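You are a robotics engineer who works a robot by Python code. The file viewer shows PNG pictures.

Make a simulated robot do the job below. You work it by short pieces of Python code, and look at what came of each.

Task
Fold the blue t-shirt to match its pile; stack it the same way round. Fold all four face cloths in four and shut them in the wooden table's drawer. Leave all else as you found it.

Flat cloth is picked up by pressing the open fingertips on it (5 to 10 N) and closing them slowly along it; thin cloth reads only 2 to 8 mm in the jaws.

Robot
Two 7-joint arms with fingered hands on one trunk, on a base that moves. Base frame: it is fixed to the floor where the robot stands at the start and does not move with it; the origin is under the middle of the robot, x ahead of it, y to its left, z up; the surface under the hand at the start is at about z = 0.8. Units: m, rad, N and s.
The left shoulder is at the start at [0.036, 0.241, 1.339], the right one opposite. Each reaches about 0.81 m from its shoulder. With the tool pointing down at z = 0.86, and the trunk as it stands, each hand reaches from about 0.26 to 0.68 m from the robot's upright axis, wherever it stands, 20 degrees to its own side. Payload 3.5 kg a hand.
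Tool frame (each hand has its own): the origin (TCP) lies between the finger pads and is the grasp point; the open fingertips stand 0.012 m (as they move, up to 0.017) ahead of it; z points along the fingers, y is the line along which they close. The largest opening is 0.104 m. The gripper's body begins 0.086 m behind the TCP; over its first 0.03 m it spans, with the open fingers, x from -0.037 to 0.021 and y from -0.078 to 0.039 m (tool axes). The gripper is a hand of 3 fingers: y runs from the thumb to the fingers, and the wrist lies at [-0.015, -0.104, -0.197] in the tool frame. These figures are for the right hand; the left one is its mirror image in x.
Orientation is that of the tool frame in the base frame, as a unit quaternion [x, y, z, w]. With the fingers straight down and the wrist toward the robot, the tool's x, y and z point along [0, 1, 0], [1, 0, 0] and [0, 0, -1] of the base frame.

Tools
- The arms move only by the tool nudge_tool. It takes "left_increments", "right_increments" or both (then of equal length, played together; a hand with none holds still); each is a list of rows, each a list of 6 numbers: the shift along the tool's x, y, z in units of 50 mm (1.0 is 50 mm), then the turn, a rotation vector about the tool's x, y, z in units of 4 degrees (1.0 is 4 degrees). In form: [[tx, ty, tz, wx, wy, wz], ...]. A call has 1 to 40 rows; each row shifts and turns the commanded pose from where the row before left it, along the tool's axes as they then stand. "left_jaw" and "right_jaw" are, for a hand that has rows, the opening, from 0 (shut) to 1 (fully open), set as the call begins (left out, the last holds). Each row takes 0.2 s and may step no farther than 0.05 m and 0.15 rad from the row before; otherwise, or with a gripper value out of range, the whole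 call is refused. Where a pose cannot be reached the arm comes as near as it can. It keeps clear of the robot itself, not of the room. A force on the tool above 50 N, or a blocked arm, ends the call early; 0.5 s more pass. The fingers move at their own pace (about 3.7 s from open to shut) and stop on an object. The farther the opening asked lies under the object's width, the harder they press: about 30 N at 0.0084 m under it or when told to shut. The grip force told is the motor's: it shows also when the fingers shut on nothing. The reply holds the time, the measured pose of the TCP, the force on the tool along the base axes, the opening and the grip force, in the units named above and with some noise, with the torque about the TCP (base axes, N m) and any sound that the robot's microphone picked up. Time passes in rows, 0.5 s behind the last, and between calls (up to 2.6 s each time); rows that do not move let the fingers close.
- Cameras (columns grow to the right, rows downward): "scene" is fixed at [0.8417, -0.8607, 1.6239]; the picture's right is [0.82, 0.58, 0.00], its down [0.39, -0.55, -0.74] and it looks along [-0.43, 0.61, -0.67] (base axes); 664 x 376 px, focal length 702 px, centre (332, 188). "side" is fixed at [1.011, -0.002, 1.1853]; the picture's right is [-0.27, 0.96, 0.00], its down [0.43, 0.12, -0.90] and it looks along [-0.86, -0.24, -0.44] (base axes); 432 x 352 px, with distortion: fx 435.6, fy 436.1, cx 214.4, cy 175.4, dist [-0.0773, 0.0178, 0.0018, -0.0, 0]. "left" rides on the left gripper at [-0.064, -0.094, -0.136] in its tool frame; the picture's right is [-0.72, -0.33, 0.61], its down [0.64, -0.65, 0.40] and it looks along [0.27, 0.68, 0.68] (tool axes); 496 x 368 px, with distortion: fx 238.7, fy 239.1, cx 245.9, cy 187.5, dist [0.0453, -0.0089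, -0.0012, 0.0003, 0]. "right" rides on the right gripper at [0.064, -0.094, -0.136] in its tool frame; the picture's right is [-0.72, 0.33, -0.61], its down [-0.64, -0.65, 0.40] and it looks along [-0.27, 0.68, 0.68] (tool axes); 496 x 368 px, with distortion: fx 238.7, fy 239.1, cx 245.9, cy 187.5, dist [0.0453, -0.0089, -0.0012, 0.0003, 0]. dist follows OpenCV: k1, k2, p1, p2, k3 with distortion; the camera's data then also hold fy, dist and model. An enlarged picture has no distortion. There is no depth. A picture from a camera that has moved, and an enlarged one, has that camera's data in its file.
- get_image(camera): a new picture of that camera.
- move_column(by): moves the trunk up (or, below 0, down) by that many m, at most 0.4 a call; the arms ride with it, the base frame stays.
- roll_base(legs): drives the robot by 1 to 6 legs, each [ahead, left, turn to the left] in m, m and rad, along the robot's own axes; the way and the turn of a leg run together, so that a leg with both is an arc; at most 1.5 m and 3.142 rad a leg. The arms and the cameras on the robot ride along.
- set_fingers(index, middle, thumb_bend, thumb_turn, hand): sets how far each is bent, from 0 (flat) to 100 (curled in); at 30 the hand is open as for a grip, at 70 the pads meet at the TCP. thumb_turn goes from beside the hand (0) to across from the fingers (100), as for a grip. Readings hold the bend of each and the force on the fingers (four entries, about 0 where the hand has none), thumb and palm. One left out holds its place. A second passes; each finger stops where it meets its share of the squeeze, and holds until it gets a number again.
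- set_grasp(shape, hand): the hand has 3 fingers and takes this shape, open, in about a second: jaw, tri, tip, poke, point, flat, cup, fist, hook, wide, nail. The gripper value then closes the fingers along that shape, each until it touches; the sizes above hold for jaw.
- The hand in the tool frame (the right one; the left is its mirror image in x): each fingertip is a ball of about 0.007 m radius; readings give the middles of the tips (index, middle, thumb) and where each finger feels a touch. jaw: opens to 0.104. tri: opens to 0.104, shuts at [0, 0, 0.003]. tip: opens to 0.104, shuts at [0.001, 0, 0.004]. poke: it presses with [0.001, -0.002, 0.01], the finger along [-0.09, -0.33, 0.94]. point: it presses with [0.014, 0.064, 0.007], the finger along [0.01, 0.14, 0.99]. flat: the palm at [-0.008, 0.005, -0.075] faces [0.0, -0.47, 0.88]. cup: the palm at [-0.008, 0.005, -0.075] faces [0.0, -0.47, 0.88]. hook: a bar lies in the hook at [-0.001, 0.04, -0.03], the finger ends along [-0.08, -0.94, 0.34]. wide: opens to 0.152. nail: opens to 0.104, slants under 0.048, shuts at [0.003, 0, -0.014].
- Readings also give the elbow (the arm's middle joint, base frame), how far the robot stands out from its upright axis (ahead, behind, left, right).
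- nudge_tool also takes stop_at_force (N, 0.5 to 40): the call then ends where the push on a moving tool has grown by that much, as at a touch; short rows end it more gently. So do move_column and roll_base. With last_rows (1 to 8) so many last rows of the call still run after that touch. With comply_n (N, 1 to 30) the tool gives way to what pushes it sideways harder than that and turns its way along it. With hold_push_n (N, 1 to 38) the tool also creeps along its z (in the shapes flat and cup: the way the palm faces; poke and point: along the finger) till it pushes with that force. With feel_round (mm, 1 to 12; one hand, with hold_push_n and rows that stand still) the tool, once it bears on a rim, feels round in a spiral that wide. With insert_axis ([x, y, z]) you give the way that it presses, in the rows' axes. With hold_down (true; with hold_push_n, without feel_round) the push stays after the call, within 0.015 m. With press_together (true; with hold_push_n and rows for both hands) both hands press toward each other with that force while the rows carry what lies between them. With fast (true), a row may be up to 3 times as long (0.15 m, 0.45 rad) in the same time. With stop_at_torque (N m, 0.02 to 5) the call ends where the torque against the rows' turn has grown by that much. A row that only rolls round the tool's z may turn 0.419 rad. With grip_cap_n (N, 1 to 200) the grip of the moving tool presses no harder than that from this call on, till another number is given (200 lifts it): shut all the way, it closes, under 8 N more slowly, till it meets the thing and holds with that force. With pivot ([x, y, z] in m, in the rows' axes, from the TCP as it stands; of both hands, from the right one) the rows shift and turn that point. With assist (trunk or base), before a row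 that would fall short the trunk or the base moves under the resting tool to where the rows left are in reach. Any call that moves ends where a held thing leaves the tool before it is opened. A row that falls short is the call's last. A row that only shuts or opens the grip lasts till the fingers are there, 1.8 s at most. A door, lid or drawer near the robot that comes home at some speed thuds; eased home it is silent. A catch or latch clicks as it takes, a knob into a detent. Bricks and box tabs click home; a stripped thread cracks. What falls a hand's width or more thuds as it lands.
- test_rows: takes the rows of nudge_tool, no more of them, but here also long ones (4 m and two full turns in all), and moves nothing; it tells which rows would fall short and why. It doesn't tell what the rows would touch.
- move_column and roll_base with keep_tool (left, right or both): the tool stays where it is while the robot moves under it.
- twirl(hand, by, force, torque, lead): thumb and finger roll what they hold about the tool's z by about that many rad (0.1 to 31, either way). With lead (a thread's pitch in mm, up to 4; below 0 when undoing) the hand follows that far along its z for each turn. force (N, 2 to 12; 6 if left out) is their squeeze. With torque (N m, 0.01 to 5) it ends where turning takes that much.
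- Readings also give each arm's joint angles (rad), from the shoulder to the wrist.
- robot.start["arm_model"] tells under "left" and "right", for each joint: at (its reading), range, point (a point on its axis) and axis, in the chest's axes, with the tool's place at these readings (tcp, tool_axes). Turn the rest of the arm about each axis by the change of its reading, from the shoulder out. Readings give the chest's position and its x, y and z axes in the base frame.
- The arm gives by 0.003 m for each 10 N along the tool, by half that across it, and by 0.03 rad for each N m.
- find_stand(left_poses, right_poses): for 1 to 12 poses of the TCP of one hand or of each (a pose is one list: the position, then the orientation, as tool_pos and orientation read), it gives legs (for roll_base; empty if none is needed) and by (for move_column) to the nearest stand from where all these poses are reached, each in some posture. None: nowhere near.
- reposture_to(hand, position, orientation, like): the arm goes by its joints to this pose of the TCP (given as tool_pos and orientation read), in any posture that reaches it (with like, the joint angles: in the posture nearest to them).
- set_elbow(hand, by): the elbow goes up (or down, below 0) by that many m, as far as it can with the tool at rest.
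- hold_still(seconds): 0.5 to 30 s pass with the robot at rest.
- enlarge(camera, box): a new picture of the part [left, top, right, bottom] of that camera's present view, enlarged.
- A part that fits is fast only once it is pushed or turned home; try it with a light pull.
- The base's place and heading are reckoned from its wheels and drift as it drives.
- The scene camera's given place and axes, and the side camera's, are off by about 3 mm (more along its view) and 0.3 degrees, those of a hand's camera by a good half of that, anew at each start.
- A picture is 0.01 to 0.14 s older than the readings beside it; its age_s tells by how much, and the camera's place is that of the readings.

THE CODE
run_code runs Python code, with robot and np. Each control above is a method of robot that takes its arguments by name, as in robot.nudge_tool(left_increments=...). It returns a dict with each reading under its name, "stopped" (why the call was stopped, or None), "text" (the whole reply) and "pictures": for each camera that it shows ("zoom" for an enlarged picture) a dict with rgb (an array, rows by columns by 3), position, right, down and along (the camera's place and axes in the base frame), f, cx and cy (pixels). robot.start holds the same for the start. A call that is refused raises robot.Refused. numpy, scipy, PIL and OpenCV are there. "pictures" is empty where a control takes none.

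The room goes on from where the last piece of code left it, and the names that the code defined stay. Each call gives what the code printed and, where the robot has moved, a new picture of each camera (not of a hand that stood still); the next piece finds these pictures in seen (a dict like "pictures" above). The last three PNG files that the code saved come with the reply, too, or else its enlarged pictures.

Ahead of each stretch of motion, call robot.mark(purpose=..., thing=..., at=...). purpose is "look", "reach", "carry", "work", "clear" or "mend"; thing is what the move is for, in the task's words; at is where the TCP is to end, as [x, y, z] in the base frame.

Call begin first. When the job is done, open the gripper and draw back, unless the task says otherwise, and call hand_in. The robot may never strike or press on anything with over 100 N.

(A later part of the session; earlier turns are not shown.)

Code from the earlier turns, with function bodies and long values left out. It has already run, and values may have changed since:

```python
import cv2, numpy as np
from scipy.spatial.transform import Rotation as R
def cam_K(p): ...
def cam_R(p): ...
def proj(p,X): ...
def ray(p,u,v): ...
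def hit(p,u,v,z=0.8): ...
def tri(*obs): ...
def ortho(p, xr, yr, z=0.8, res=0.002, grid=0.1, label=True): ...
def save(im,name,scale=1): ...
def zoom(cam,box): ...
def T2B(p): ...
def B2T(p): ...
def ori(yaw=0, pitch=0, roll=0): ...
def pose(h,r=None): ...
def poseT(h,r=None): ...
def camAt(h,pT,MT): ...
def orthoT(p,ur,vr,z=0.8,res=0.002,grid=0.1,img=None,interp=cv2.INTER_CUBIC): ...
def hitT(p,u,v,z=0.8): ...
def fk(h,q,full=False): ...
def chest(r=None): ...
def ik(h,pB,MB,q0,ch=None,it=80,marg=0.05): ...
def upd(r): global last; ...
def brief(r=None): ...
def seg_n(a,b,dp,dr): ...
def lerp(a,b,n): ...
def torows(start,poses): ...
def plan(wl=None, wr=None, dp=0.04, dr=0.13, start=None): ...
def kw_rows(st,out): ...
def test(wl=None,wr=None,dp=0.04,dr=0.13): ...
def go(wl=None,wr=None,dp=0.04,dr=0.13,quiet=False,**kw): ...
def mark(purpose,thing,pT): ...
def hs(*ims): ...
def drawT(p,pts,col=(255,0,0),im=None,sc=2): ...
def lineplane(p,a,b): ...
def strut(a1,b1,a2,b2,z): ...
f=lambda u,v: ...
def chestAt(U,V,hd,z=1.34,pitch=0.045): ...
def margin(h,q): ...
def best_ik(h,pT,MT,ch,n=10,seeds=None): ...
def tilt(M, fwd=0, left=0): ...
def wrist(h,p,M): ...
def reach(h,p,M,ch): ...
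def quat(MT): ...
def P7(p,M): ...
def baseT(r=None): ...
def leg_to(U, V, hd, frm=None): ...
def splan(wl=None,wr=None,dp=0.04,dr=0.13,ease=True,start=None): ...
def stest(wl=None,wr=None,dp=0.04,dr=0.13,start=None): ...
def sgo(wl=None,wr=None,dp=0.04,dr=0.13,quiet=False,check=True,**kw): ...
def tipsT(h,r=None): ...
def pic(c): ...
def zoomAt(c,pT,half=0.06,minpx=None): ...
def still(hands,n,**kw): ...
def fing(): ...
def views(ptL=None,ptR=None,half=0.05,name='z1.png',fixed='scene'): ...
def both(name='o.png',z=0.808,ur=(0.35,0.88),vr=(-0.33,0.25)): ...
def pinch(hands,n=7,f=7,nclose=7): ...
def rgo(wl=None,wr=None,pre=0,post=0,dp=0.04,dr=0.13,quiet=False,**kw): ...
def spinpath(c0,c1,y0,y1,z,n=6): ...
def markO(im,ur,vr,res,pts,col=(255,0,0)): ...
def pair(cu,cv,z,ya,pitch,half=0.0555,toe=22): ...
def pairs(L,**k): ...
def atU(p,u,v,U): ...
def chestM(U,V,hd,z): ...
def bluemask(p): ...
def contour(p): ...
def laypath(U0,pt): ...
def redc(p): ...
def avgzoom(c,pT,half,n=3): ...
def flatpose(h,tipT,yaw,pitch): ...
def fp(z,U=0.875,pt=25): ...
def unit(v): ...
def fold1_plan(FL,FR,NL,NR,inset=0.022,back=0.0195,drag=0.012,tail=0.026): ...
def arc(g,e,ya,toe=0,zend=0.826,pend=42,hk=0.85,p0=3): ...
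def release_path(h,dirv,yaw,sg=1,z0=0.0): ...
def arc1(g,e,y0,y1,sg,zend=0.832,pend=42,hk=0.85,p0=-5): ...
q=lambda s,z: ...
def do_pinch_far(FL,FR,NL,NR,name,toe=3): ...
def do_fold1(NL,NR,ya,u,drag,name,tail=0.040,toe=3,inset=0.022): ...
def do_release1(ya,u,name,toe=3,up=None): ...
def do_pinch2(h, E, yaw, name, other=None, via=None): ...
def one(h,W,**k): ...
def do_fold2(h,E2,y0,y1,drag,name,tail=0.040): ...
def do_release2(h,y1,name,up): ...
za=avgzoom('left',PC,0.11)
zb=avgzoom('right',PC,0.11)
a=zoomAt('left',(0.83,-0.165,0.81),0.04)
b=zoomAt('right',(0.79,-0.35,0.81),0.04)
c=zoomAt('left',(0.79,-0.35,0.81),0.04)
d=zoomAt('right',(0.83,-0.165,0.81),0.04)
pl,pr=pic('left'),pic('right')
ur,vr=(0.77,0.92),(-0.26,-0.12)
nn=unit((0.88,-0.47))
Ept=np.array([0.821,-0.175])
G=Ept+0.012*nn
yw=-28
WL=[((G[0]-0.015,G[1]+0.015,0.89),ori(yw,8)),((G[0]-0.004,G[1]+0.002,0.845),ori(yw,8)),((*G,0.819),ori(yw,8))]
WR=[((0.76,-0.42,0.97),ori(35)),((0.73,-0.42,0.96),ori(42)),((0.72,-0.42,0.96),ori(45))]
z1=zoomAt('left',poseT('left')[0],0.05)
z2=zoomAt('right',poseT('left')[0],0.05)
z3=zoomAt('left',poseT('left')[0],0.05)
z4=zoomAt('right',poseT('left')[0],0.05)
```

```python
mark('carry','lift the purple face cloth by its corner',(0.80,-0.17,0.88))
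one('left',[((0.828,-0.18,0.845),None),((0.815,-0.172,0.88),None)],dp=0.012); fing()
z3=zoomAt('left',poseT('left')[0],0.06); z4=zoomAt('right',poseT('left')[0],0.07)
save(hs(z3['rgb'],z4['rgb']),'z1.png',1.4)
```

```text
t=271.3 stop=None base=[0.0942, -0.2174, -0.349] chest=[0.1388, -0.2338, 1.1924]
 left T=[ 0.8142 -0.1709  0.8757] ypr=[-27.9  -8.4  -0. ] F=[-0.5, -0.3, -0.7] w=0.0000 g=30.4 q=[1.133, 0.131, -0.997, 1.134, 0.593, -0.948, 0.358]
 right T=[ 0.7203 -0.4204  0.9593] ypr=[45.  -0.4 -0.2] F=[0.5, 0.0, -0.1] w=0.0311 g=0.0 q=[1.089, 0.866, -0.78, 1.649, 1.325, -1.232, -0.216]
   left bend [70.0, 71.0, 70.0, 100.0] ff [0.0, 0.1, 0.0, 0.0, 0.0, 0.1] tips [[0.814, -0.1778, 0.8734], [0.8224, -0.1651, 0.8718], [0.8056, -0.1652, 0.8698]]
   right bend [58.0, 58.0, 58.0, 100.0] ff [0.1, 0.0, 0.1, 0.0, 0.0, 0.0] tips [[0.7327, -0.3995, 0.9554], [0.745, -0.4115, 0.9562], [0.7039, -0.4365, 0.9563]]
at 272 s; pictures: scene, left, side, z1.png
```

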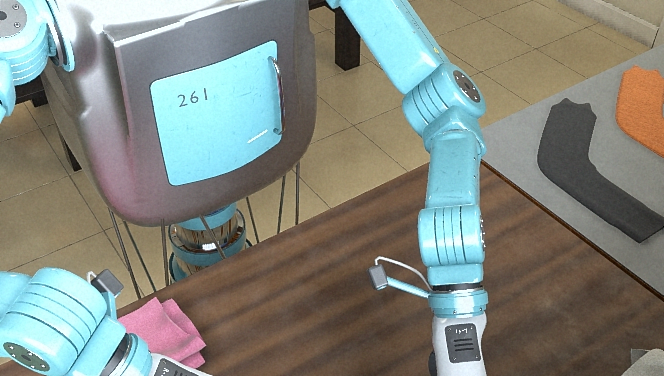

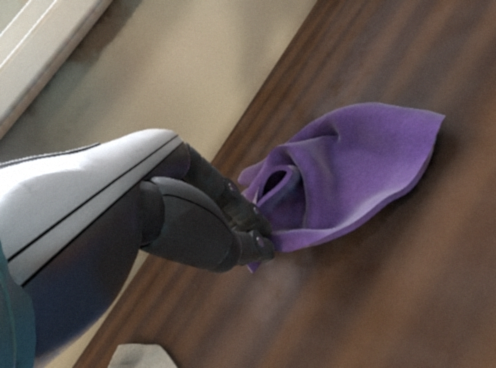

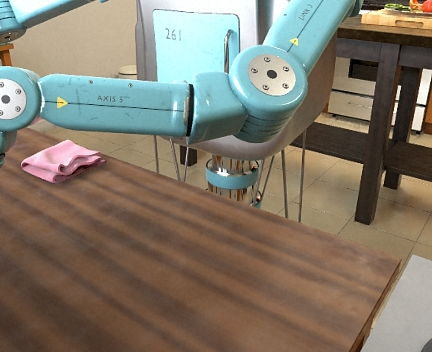

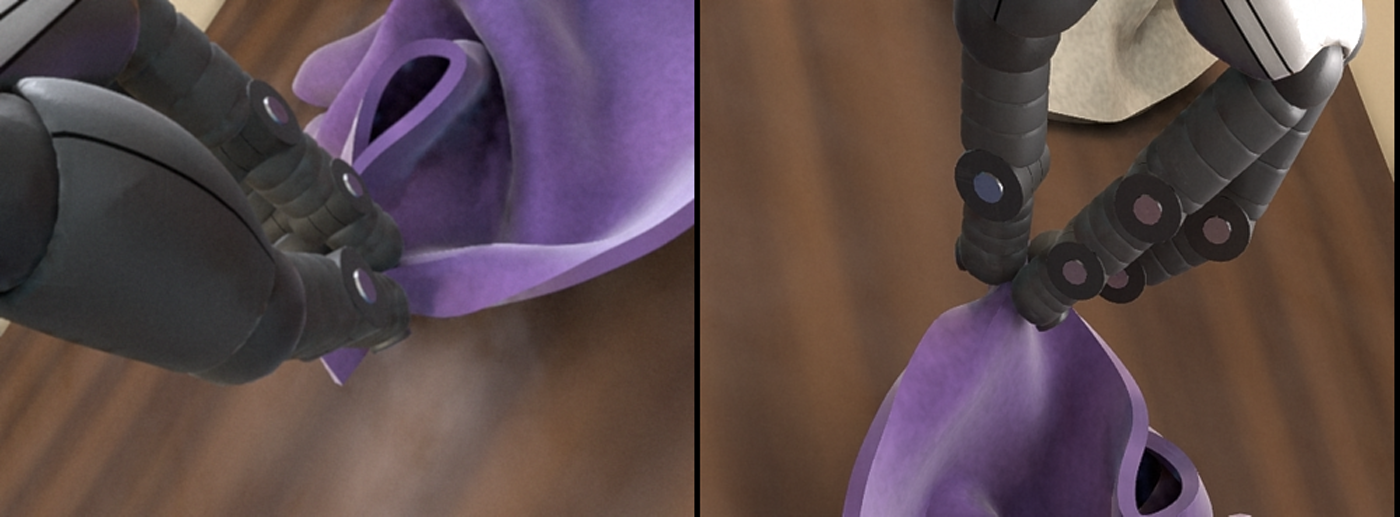

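```python
mark('carry','let the purple face cloth hang open',(0.68,-0.02,1.17))
WL=[((0.80,-0.16,1.0),ori(-28,18)),((0.76,-0.11,1.12),ori(-26,32)),((0.68,-0.02,1.17),ori(-25,45))]
WR=[((0.68,-0.40,0.96),ori(50,10)),((0.65,-0.36,0.96),ori(58,20)),((0.62,-0.32,0.96),ori(65,28))]
if stest(WL,WR,dp=0.03):
    rgo(WL,WR,dp=0.03); upd(robot.hold_still(seconds=0.8))
    C=poseT('left')[0]-[0,0,0.17]
    za=zoomAt('scene',C,0.2); zb=zoomAt('side',C,0.2); zc=zoomAt('right',C,0.2)
    save(hs(za['rgb'],zb['rgb'],zc['rgb']),'z1.png',1.2)
```

```text
14 rows: ['every row is in reach']
t=274.8 stop=None base=[0.0942, -0.2174, -0.349] chest=[0.1389, -0.2339, 1.1924]
 left T=[ 0.6803 -0.0192  1.1697] ypr=[-24.9 -44.9  -0.4] F=[-3.3, -0.4, -2.8] w=0.0000 g=29.8 q=[0.956, 0.848, -0.475, 2.386, 0.614, -1.107, 0.707]
 right T=[ 0.6194 -0.32    0.9599] ypr=[ 64.7 -28.    0. ] F=[2.6, -0.9, -0.9] w=0.0311 g=0.0 q=[0.614, 1.012, -0.592, 2.056, 1.662, -0.731, -0.604]
at 277 s; pictures: scene, right, left, side, z1.png
```

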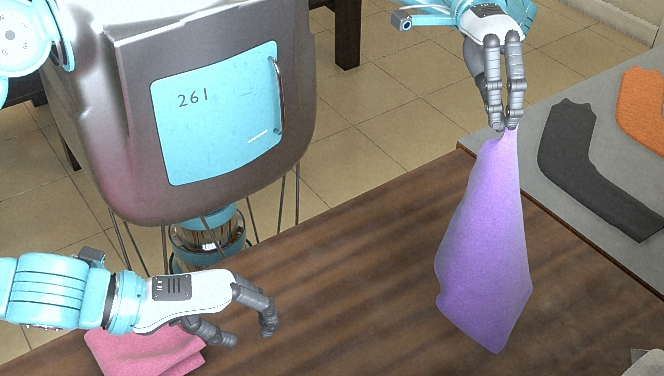

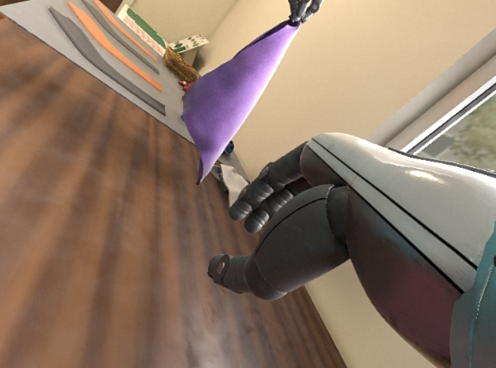

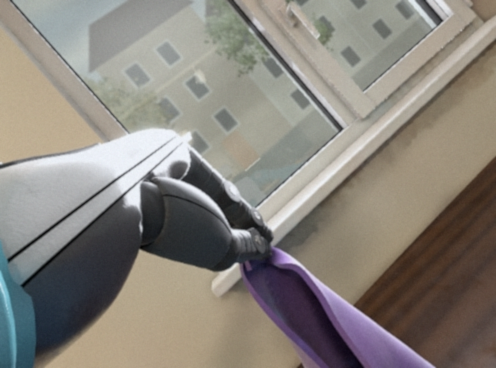

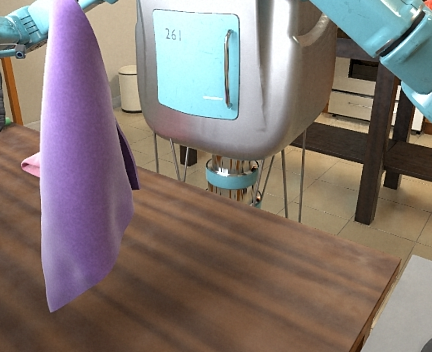

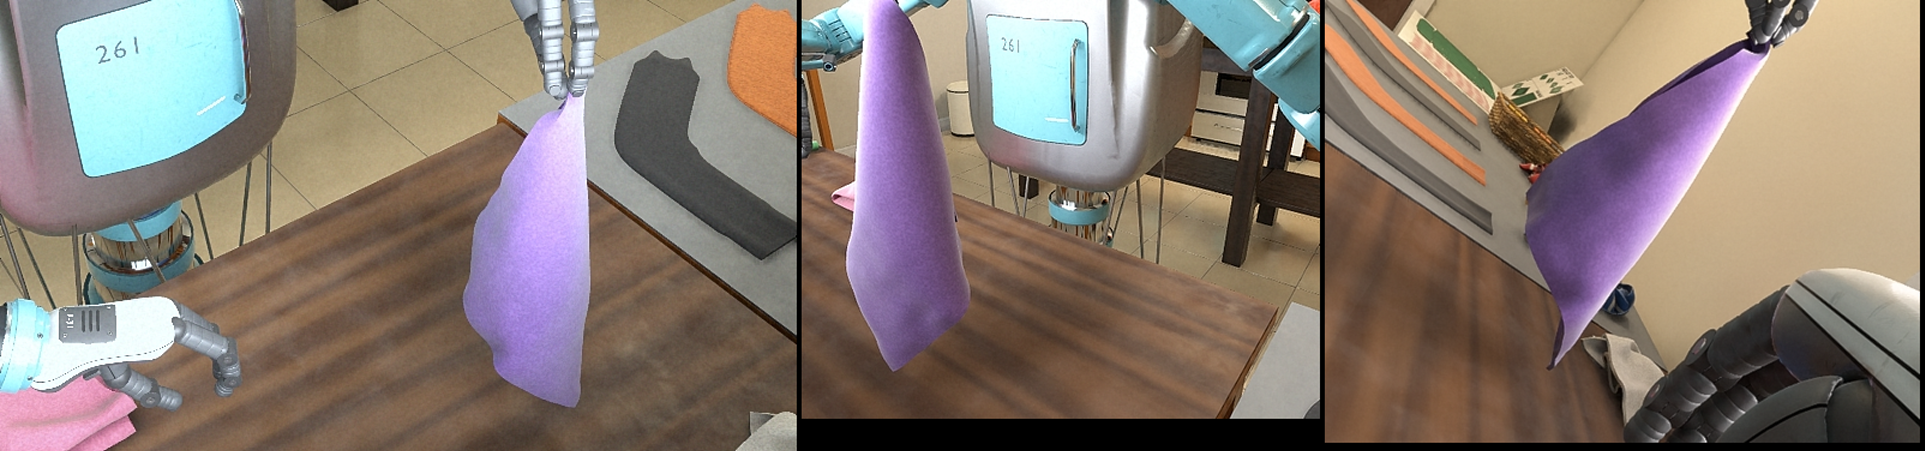

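```python
upd(robot.hold_still(seconds=3))
za=zoomAt('scene',C-[0,0,0.03],0.16); zb=zoomAt('side',C-[0,0,0.03],0.16); zc=zoomAt('right',C-[0,0,0.03],0.16)
save(hs(za['rgb'][:,150:520],zb['rgb'],zc['rgb']),'z1.png',1.4)
```

```text
at 284 s; pictures: scene, side, z1.png
```

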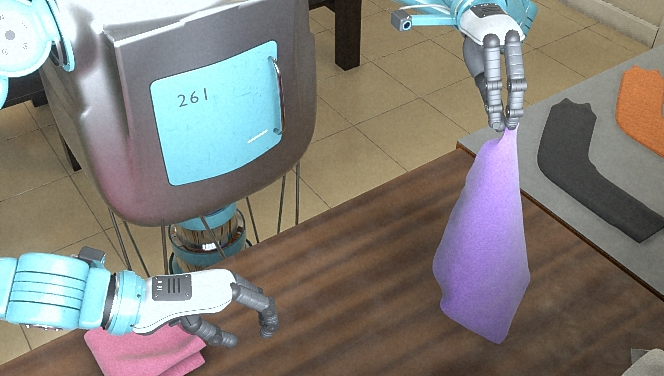

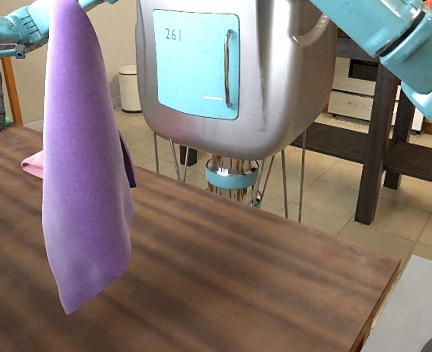

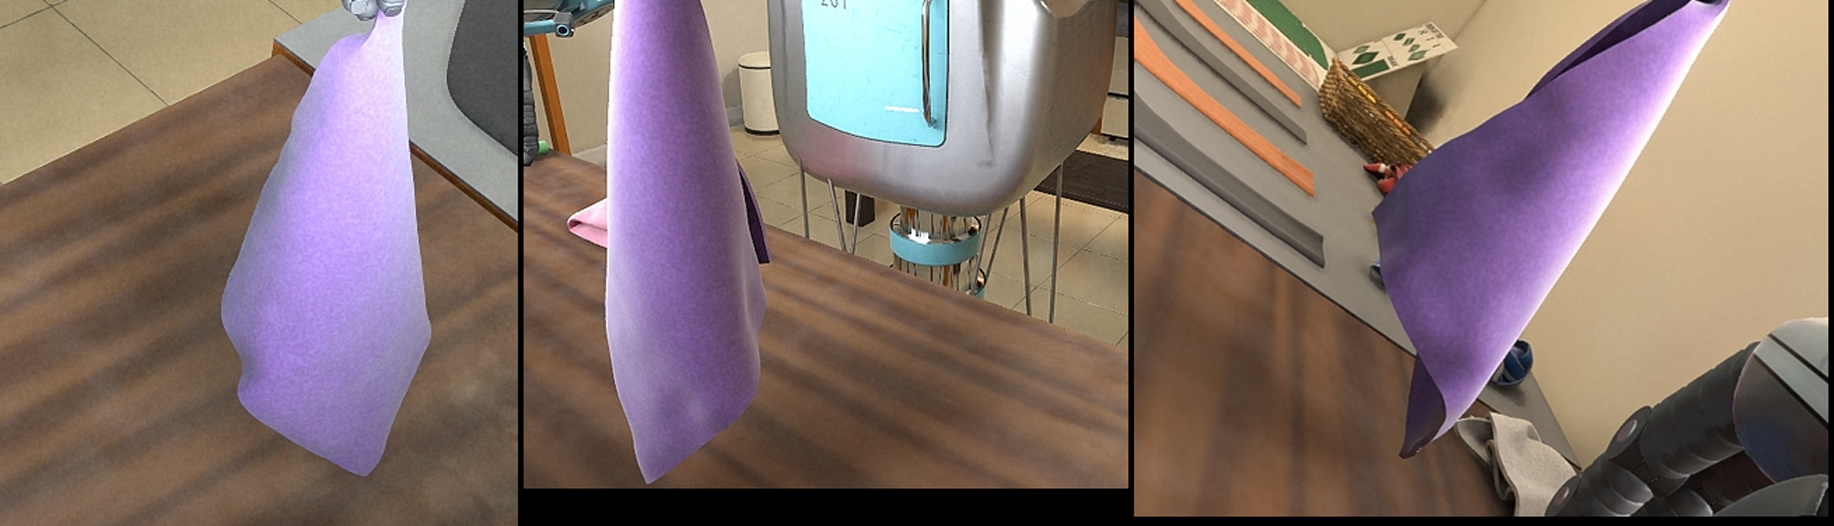

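```python
zb=zoomAt('side',(0.62,-0.02,0.96),0.09); zc=zoomAt('right',(0.62,-0.02,0.96),0.09); za=zoomAt('scene',(0.62,-0.02,0.96),0.09)
save(hs(zb['rgb'],zc['rgb'],za['rgb']),'z1.png',1.2)
```

```text
at 287 s; pictures: z1.png
```

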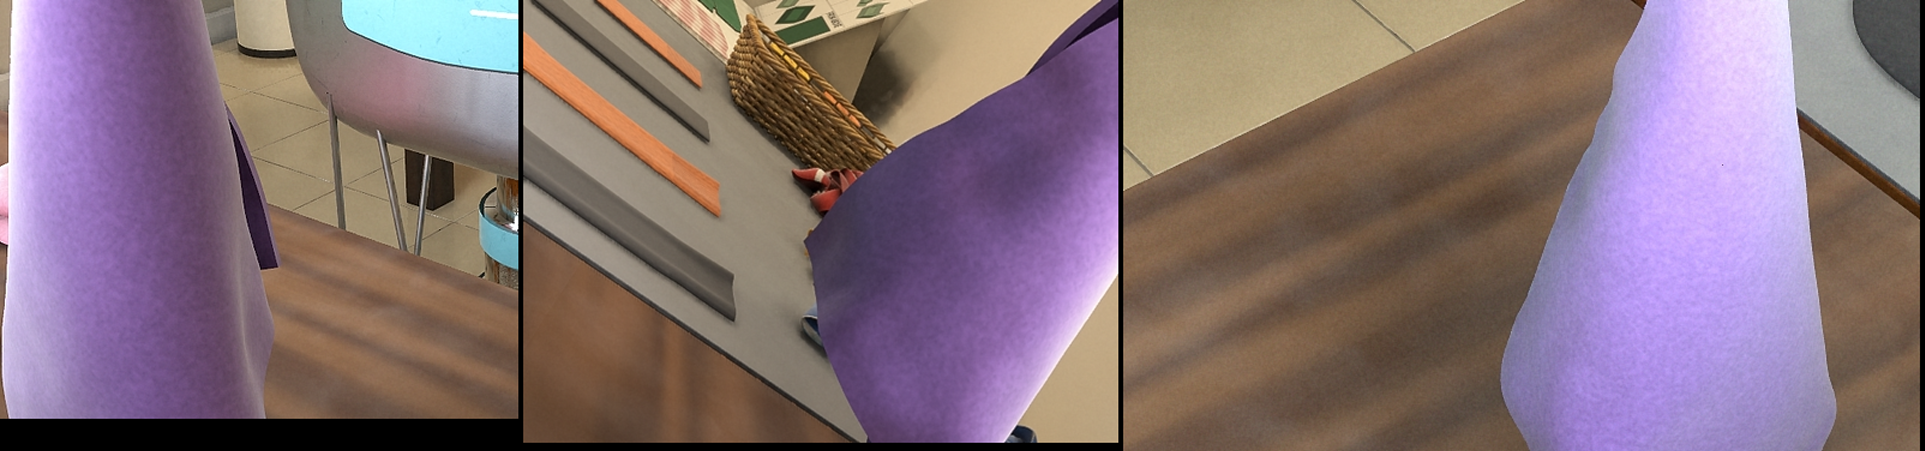

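```python
X,e_=tri((zb,276/1.2,268/1.2),(zc,281/1.2,242/1.2)); print(B2T(X).round(3),e_)
def shake(yaw=0,down=0,h='right'):
    # handshake pose: fingers along +U turned by yaw, dipped by down; fingers outside
    s=1 if h=='right' else -1
    M=np.array([[0,0,s],[0,-s,0],[1,0,0.]]).T
    return R.from_euler('z',yaw,degrees=True).as_matrix()@R.from_euler('y',down,degrees=True).as_matrix()@M
print(np.linalg.det(shake()),np.linalg.det(shake(h='left')))
for yl in (65,55,45):
    WL=[((0.71,-0.04,1.17),ori(15,40)),((0.74,-0.06,1.17),ori(yl,35))]
    WR=[((0.60,-0.24,0.96),R.from_matrix(R.from_matrix([ori(65,28),shake(10,15)]).mean().as_matrix()).as_matrix()),((0.60,-0.15,0.95),shake(10,15))]
    if stest(WL,WR,dp=0.03,dr=0.1): break
print(yl)
```

```text
[ 0.629 -0.002  0.944] [0.003088288222259759, 0.0030882882222595803]
1.0 1.0
24 rows: ['every row is in reach']
65
at 290 s; pictures: scene, side
```

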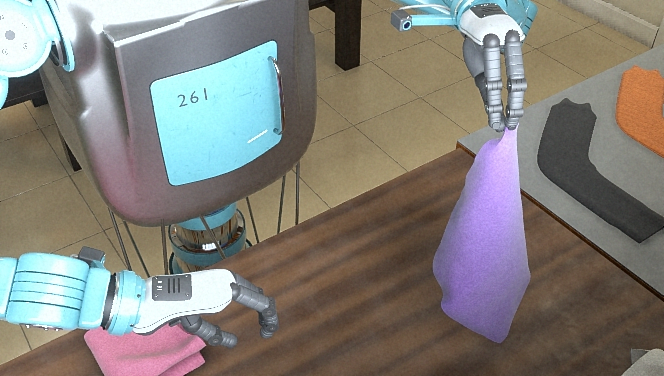

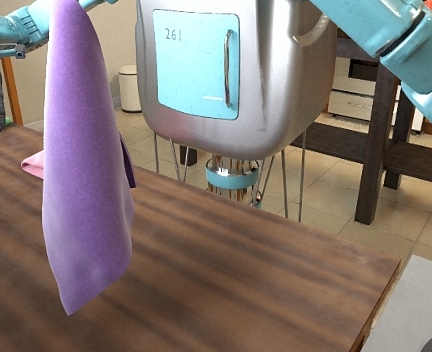

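```python
mark('reach','the second corner of the purple face cloth',(0.60,-0.15,0.95))
rgo(WL,WR,dp=0.03,dr=0.085,post=8,right_jaw=0.45)
K=np.array([0.723,-0.111,0.944])
zb=zoomAt('side',K,0.1); zc=zoomAt('right',K,0.09); za=zoomAt('scene',K,0.1)
save(hs(zb['rgb'],zc['rgb'],za['rgb']),'z1.png',1.2)
```

```text
t=299.9 stop=None base=[0.0942, -0.2174, -0.349] chest=[0.1389, -0.2338, 1.1922]
 left T=[ 0.7406 -0.0595  1.1703] ypr=[ 65.1 -35.3  -0.3] F=[0.8, 0.1, -0.1] w=0.0000 g=30.1 q=[2.267, -0.182, -2.149, 1.154, 1.326, -2.014, 2.079]
 right T=[ 0.5997 -0.1497  0.9504] ypr=[-80.    0.1  75.1] F=[4.4, -2.5, -1.5] w=0.0463 g=0.1 q=[0.545, -0.113, -1.353, 1.733, 2.044, 2.007, -0.436]
at 301 s; pictures: scene, right, left, side, z1.png
```

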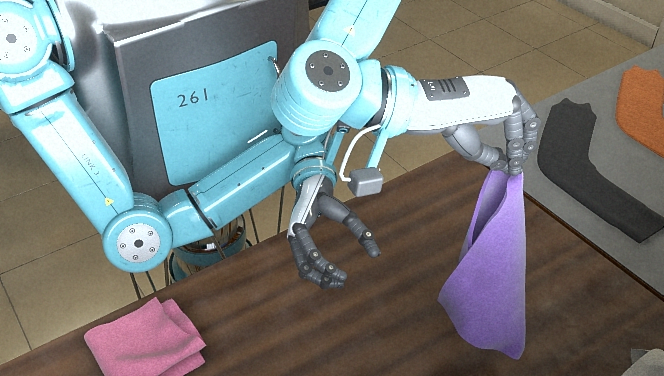

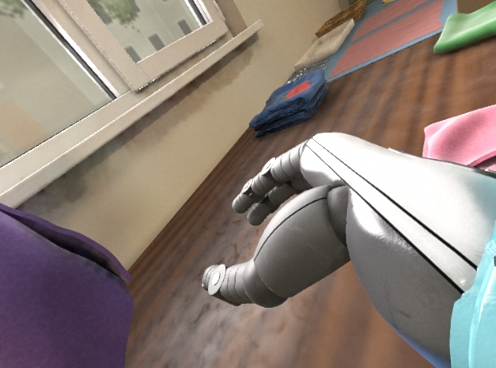

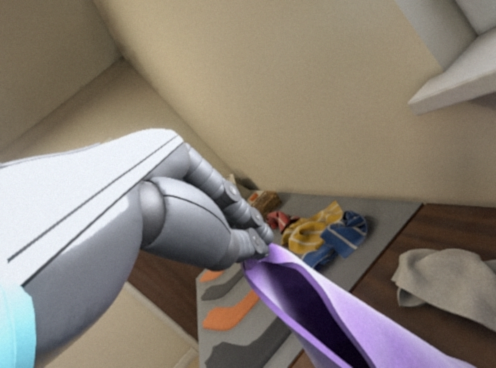

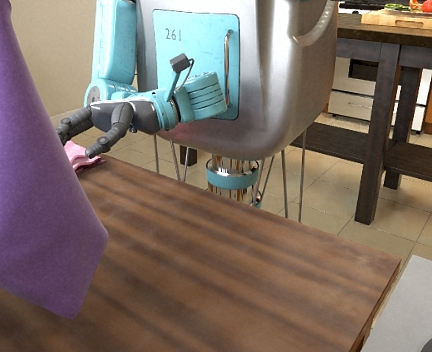

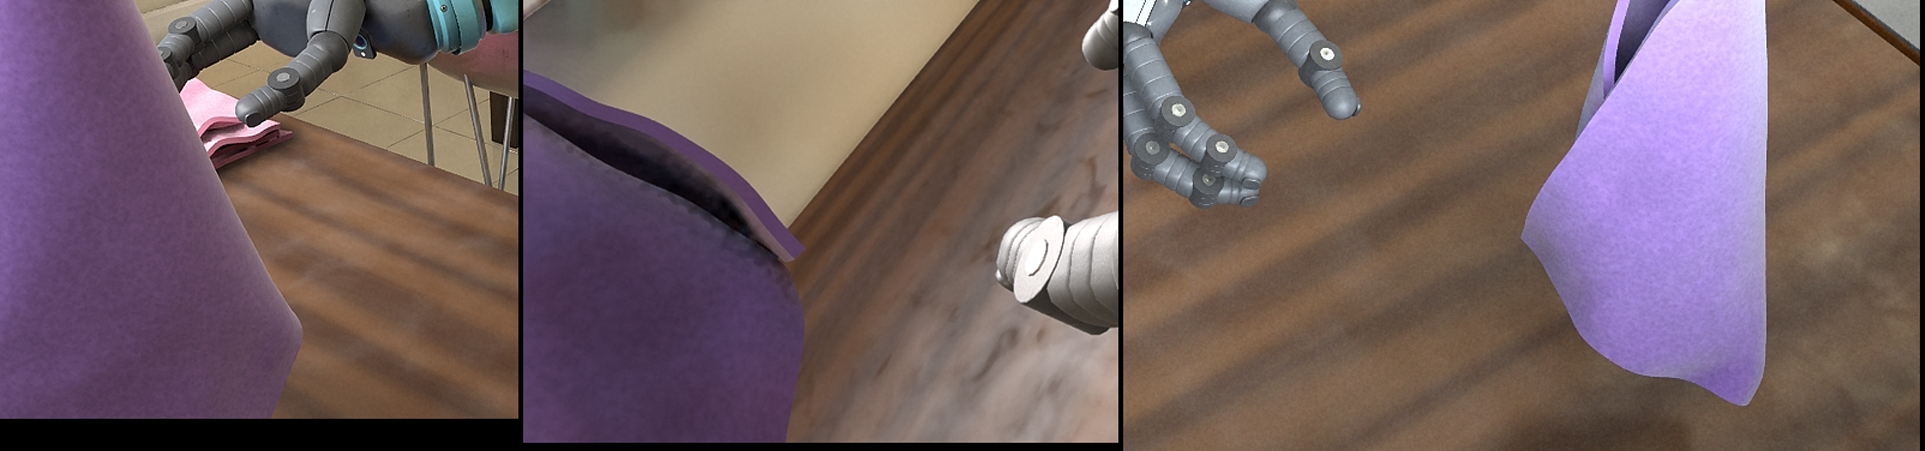

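```python
zc=zoomAt('right',K,0.11); za=zoomAt('scene',K+[0,0,0.03],0.11); zl=zoomAt('left',K+[0,0,0.12],0.12)
save(hs(zc['rgb'],za['rgb'],zl['rgb']),'z1.png',1.2)
zc2=zoomAt('right',K,0.11); za2=zoomAt('scene',K+[0,0,0.03],0.11)
print(np.abs(zc2['rgb'].astype(int)-zc['rgb']).mean(),np.abs(za2['rgb'].astype(int)-za['rgb']).mean())
```

```text
7.0335511554040275 3.5823880628898572
at 306 s; pictures: none, as the robot has not moved
```

View /workdir/runs/start0/z1.png

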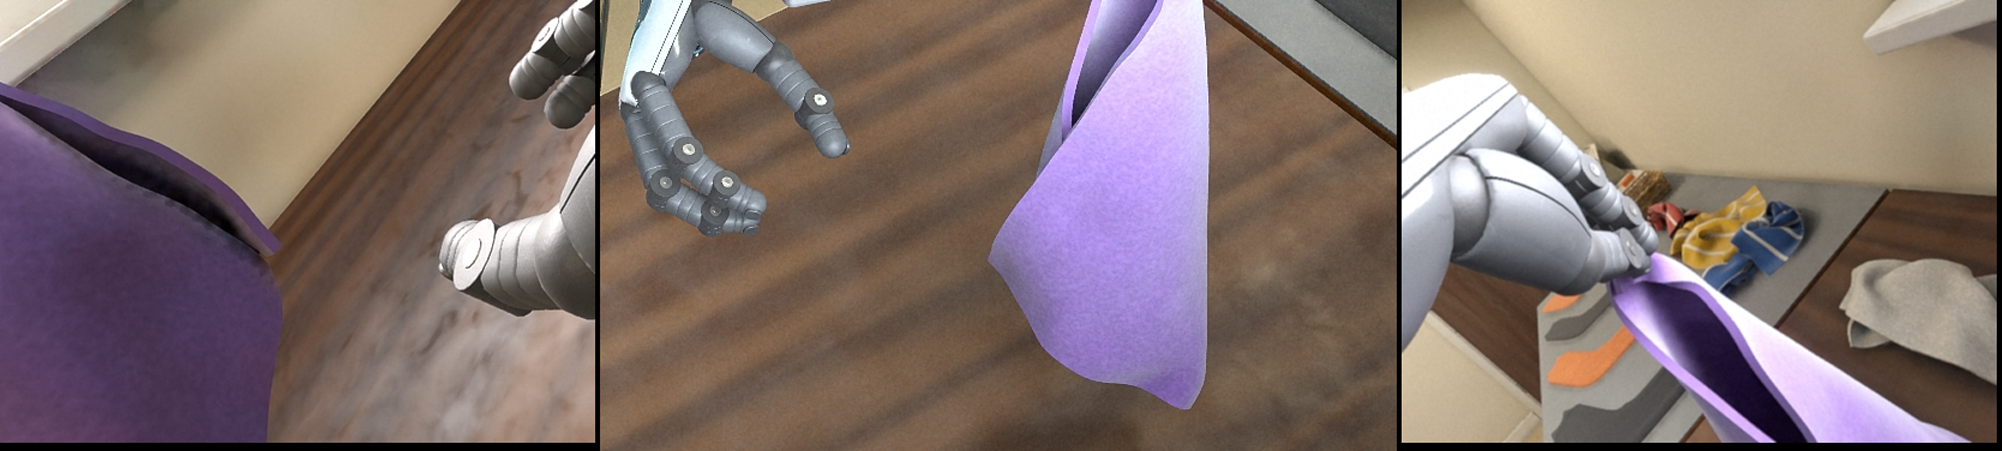

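```python
f=1.2
def T3(*o): X,e_=tri(*o); return B2T(X).round(4),round(max(e_),4)
print('K1',T3((zc,277/f,248/f),(za,(989-600)/f,258/f)))
edge_r=np.array([(277,248),(250,213),(225,185),(190,163),(140,141),(100,125),(50,103),(0,88)])/f
dens=np.vstack([np.linspace(edge_r[i],edge_r[i+1],15) for i in range(len(edge_r)-1)])
for (u1,v1) in [(997,232),(1012,210),(1040,175),(1070,138),(1110,75)]:
    best=min((tri((za,(u1-600)/f,v1/f),(zc,x,y)) for x,y in dens),key=lambda r:r[1][0]); print('edge',B2T(best[0]).round(4),round(best[1][0],4))
# the other flap: silhouette rays at the corner's height
s2=pic('side')
for (u1,v1) in [(255,255),(275,285),(283,315)]:
    r_=B2T(ray(zc,u1/f,v1/f)); o=B2T(zc['position']); print('flap ray',[(o+r_*t).round(3).tolist() for t in (0.24,0.27,0.30)])
r_=B2T(ray(s2,107,237)); o=B2T(s2['position']); print('side silhouette',[(o+r_*t).round(3).tolist() for t in (0.48,0.51,0.54)])
print(B2T(zc['position']))
```

```text
K1 (array([ 0.7082, -0.0998,  0.9481]), 0.0005)
edge [ 0.716  -0.1063  0.9795] 0.0001
edge [ 0.7213 -0.1042  0.9993] 0.0
edge [ 0.7288 -0.0978  1.0265] 0.0
edge [ 0.7353 -0.0901  1.052 ] 0.0003
edge [ 0.7291 -0.077   1.0622] 0.0167
flap ray [[0.693, -0.092, 0.959], [0.721, -0.094, 0.948], [0.749, -0.096, 0.937]]
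flap ray [[0.689, -0.088, 0.948], [0.716, -0.089, 0.936], [0.743, -0.091, 0.923]]
flap ray [[0.685, -0.082, 0.94], [0.712, -0.082, 0.927], [0.739, -0.083, 0.913]]
side silhouette [[0.705, 0.027, 0.922], [0.69, 0.008, 0.906], [0.675, -0.012, 0.889]]
[ 0.47085739 -0.07676044  1.0479    ]
at 309 s; pictures: none, as the robot has not moved
```

```python
GP=np.array([0.727,-0.106,0.958])
ch=chest()
for yw_,dn in [(0,25),(10,30),(20,30),(10,45),(25,45)]:
    M=shake(yw_,dn); sols=best_ik('right',GP,M,ch,n=25)
    print(yw_,dn)
    seenb=set()
    for m,q,el in sols:
        b=int(q[5]>0)
        if b in seenb: continue
        seenb.add(b); print('   ',round(m,2),q.round(2),el.round(2))
    pre=GP-M[:,2]*0.06
    stest(None,[(pre,M),(GP,M)],dp=0.03)
    stest([poseT('left')]*2+[((0.70,0.0,1.13),ori(30,38)),((0.64,0.06,1.08),ori(-5,40))],[(pre,M),(GP,M),((0.69,-0.13,1.01),R.from_matrix([M,ori(5,40)]).mean().as_matrix()),((0.64,-0.145,1.08),ori(5,40))],dp=0.04)
```

```text
0 25
6 rows: ["right hand would fall short: row 2, 3, 4 (row 2: the arm would meet the robot's body; short by 0.034 m and 0.087 rad; another posture of the arm reaches the last pose; with assist the robot looks for a place from which the rows are in reach)"]
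17 rows: ['left hand would fall short: row 15, 16, 17 (row 15: joint 4 at its end (1 is at the shoulder); short by 0.015 m and 0.087 rad; the last pose is in reach with the trunk moved by 0.1 m; with assist the robot looks for a place from which the rows are in reach)', "right hand would fall short: row 1, 2, 3, 11, 12, 13, 14, 15, 16, 17 (row 1: the arm would meet the robot's body; short by 0.007 m and 0.017 rad; another posture of the arm reaches the last pose; with assist the robot looks for a place from which the rows are in reach)"]
10 30
    0.05 [ 1.08 -0.27 -1.36  1.24 -0.31 -1.96  2.84] [ 0.46 -0.3   1.03]
    0.05 [ 0.85 -0.35 -1.07  1.24  2.41  1.83 -0.54] [ 0.42 -0.28  0.99]
6 rows: ["right hand would fall short: row 3 (row 3: the arm would meet the robot's body; short by 0.029 m and 0.087 rad; another posture of the arm reaches the last pose; with assist the robot looks for a place from which the rows are in reach)"]
18 rows: ['left hand would fall short: row 16, 17, 18 (row 16: joint 4 at its end (1 is at the shoulder); short by 0.017 m and 0.087 rad; the last pose is in reach with the trunk moved by 0.1 m; with assist the robot looks for a place from which the rows are in reach)', "right hand would fall short: row 2, 3, 16, 17, 18 (row 2: the arm would meet the robot's body; short by 0.007 m and 0.017 rad; another posture of the arm reaches the last pose; with assist the robot looks for a place from which the rows are in reach)"]
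20 30
    0.14 [ 0.75 -0.26 -1.03  1.44 -0.75 -1.69  2.44] [ 0.41 -0.31  0.96]
    0.05 [ 0.62 -0.35 -0.87  1.44  2.2   1.56 -0.81] [ 0.37 -0.29  0.95]
6 rows: ['every row is in reach']
17 rows: ['left hand would fall short: row 15, 16, 17 (row 15: joint 4 at its end (1 is at the shoulder); short by 0.015 m and 0.087 rad; the last pose is in reach with the trunk moved by 0.1 m; with assist the robot looks for a place from which the rows are in reach)']
10 45
7 rows: ["right hand would fall short: row 2, 3, 4, 5 (row 2: the arm would meet the robot's body; short by 0.02 m and 0.087 rad; another posture of the arm reaches the last pose; with assist the robot looks for a place from which the rows are in reach)"]
18 rows: ['left hand would fall short: row 16, 17, 18 (row 16: joint 4 at its end (1 is at the shoulder); short by 0.014 m and 0.087 rad; the last pose is in reach with the trunk moved by 0.1 m; with assist the robot looks for a place from which the rows are in reach)', "right hand would fall short: row 2, 3, 4, 14, 15, 16, 17, 18 (row 2: the arm would meet the robot's body; short by 0.022 m and 0.087 rad; another posture of the arm reaches the last pose; with assist the robot looks for a place from which the rows are in reach)"]
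25 45
    0.17 [ 0.92 -0.23 -1.04  1.45 -0.41 -1.84  2.27] [ 0.44 -0.32  1.  ]
    0.05 [ 0.75 -0.35 -0.84  1.45  2.46  1.72 -1.06] [ 0.4  -0.29  0.97]
7 rows: ['every row is in reach']
18 rows: ['left hand would fall short: row 16, 17, 18 (row 16: joint 4 at its end (1 is at the shoulder); short by 0.012 m and 0.07 rad; the last pose is in reach with the trunk moved by 0.1 m; with assist the robot looks for a place from which the rows are in reach)']
at 314 s; pictures: scene, side
```

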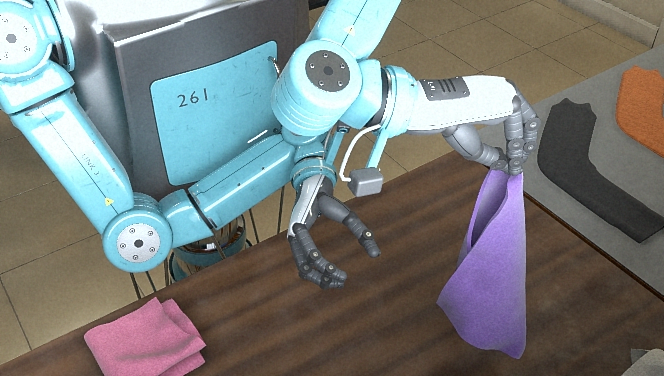

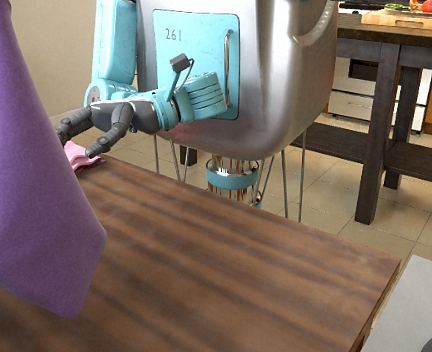

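```python
MG=shake(20,30); GP=np.array([0.731,-0.104,0.961])
mark('reach','the second corner of the purple face cloth',GP)
one('right',[((0.635,-0.135,0.975),shake(18,24)),(GP+[-0.055,-0.004,0.012],MG)],dp=0.02,post=3,right_jaw=0.28)
zc=zoomAt('right',GP,0.06); za=zoomAt('scene',GP,0.07)
save(hs(drawT(zc,[GP],sc=1.4),drawT(za,[GP],sc=1.4)),'z1.png'); fing()
```

```text
t=316.2 stop=None base=[0.0942, -0.2174, -0.349] chest=[0.1389, -0.2339, 1.1923]
 left T=[ 0.7406 -0.0597  1.1703] ypr=[ 65.1 -35.3  -0.3] F=[1.1, 0.1, 0.1] w=0.0000 g=30.0 q=[2.267, -0.182, -2.149, 1.154, 1.326, -2.014, 2.079]
 right T=[ 0.676  -0.1081  0.9728] ypr=[-69.9   0.   59.7] F=[3.7, -1.5, -1.3] w=0.0281 g=0.1 q=[0.895, -0.155, -1.285, 1.639, 2.615, 1.984, -0.565]
   left bend [72.0, 69.0, 70.0, 100.0] ff [0.1, 0.0, 0.1, 0.0, 0.1, 0.0] tips [[0.7452, -0.0637, 1.1667], [0.7357, -0.048, 1.1686], [0.7357, -0.0625, 1.164]]
   right bend [59.0, 59.0, 59.0, 100.0] ff [0.0, 0.0, 0.0, 0.0, 0.0, 0.0] tips [[0.6891, -0.1262, 0.976], [0.6814, -0.1288, 0.9611], [0.6712, -0.0864, 0.9716]]
at 317 s; pictures: scene, right, side, z1.png
```

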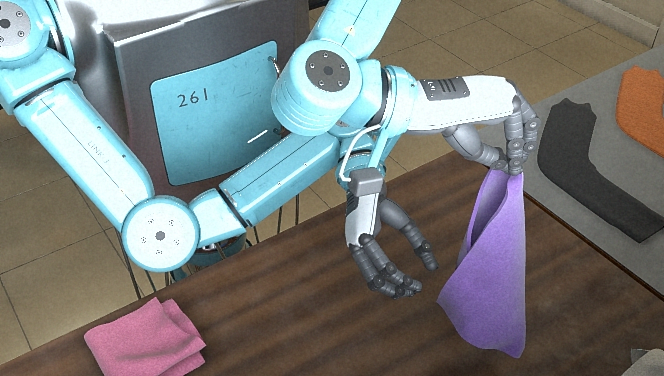

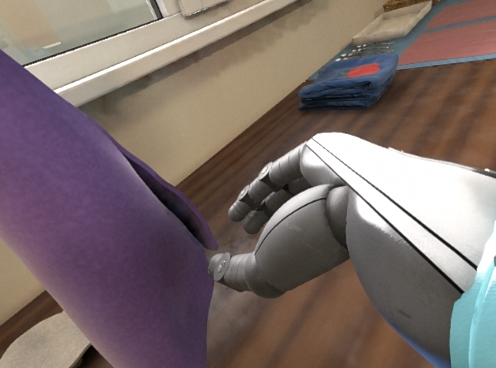

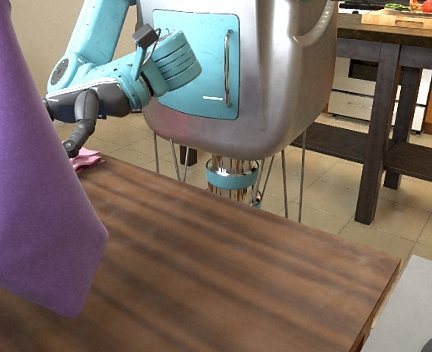

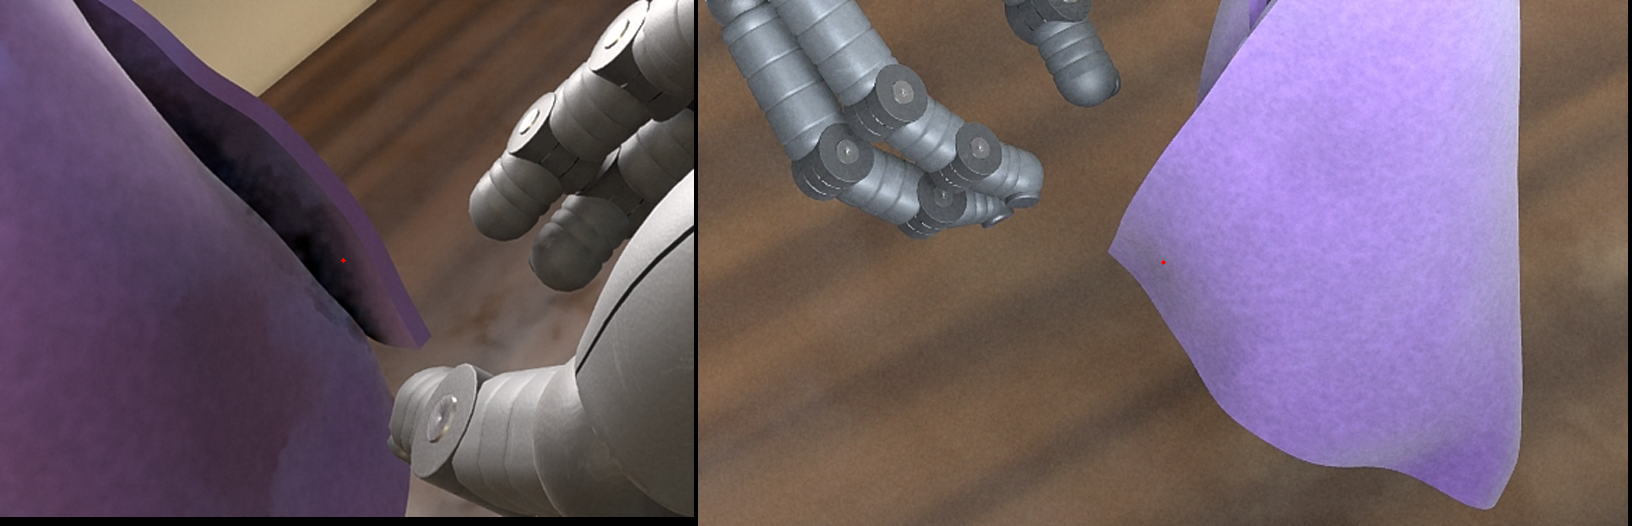

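```python
GP=np.array([0.735,-0.109,0.966])
one('right',[((0.705,-0.110,0.970),MG),(GP,MG)],dp=0.01,post=1)
z1=zoomAt('right',GP,0.05); z2=zoomAt('scene',GP,0.06)
mark('work','pinch the second corner of the purple face cloth',GP)
still(('right',),6,right_jaw=0.0); brief(); fing()
z3=zoomAt('right',GP,0.05); z4=zoomAt('scene',GP,0.06)
save(np.vstack([hs(z1['rgb'],z2['rgb']),hs(z3['rgb'],z4['rgb'])]),'z1.png',1.2)
```

```text
t=321.9 stop=None base=[0.0942, -0.2174, -0.349] chest=[0.1388, -0.2338, 1.1926]
 left T=[ 0.7406 -0.0596  1.1703] ypr=[ 65.1 -35.3  -0.3] F=[0.8, 0.0, -0.5] w=0.0000 g=30.4 q=[2.265, -0.182, -2.149, 1.154, 1.326, -2.012, 2.079]
 right T=[ 0.7352 -0.1089  0.9663] ypr=[-69.9   0.3  60.3] F=[3.9, -1.6, -1.2] w=0.0281 g=0.0 q=[1.03, -0.143, -1.297, 1.44, 2.779, 1.834, -0.452]
t=325.5 stop=None base=[0.0942, -0.2174, -0.349] chest=[0.1388, -0.2338, 1.1926]
 left T=[ 0.7406 -0.0596  1.1703] ypr=[ 65.1 -35.3  -0.3] F=[1.1, -0.2, -0.8] w=0.0000 g=29.7 q=[2.265, -0.182, -2.149, 1.154, 1.326, -2.012, 2.079]
 right T=[ 0.7351 -0.1089  0.9661] ypr=[-69.9   0.3  60.3] F=[3.6, -1.8, -1.2] w=0.0000 g=29.8 q=[1.03, -0.143, -1.297, 1.44, 2.779, 1.834, -0.452]
   left bend [72.0, 69.0, 70.0, 100.0] ff [0.1, 0.1, 0.1, 0.0, 0.1, 0.0] tips [[0.7451, -0.0636, 1.1667], [0.7355, -0.0469, 1.1688], [0.7366, -0.0612, 1.164]]
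   right bend [71.0, 72.0, 70.0, 100.0] ff [0.0, 0.0, 0.0, 0.0, 0.0, 0.0] tips [[0.741, -0.1069, 0.9705], [0.7326, -0.11, 0.9538], [0.7367, -0.1085, 0.9627]]
at 326 s; pictures: scene, right, side, z1.png
```

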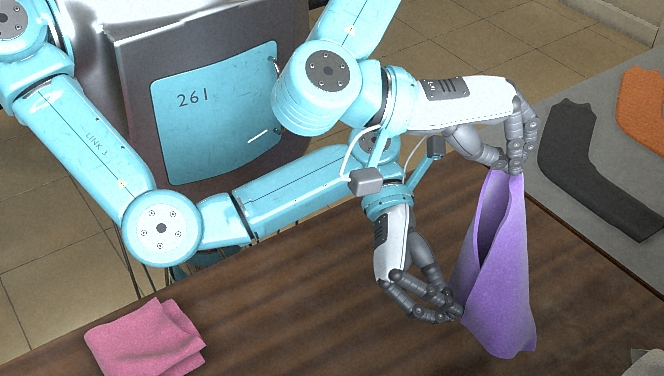

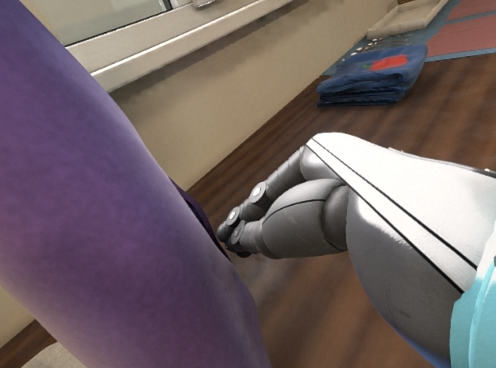

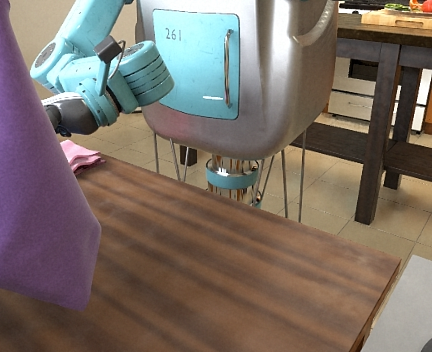

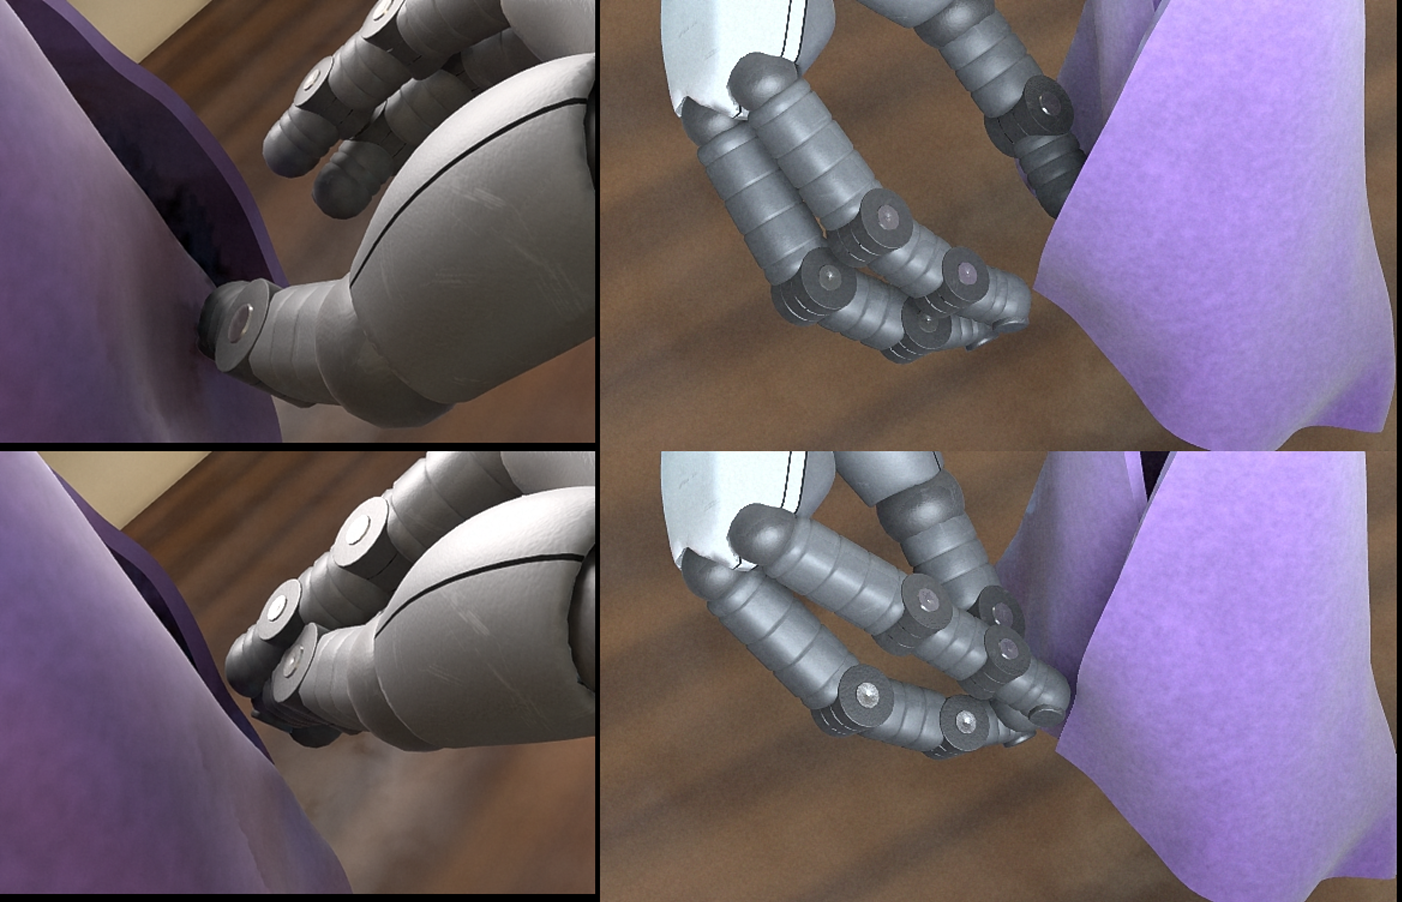

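```python
mark('mend','the second corner of the purple face cloth',(0.685,-0.113,0.972))
one('right',[((0.685,-0.113,0.972),MG)],dp=0.012,post=12,right_jaw=0.26); fing()
zc=zoomAt('right',GP,0.05); za=zoomAt('scene',GP,0.06)
save(hs(zc['rgb'],za['rgb']),'z1.png',1.4)
```

```text
t=329.9 stop=None base=[0.0942, -0.2174, -0.349] chest=[0.1387, -0.2338, 1.1927]
 left T=[ 0.7406 -0.0596  1.1703] ypr=[ 65.1 -35.3  -0.3] F=[0.7, -0.3, -0.7] w=0.0000 g=30.2 q=[2.265, -0.182, -2.149, 1.154, 1.326, -2.012, 2.079]
 right T=[ 0.6855 -0.1132  0.9718] ypr=[-70.   -0.1  59.9] F=[4.5, -2.3, -1.1] w=0.0272 g=0.1 q=[0.986, -0.117, -1.351, 1.63, 2.742, 2.0, -0.471]
   left bend [72.0, 69.0, 70.0, 100.0] ff [0.0, 0.0, 0.0, 0.1, 0.0, 0.0] tips [[0.7451, -0.0636, 1.1667], [0.7355, -0.0469, 1.1688], [0.7366, -0.0612, 1.164]]
   right bend [60.0, 60.0, 60.0, 100.0] ff [0.1, 0.1, 0.0, 0.0, 0.1, 0.0] tips [[0.6991, -0.1306, 0.9751], [0.6901, -0.1329, 0.9603], [0.6809, -0.0926, 0.9704]]
at 331 s; pictures: scene, right, side, z1.png
```

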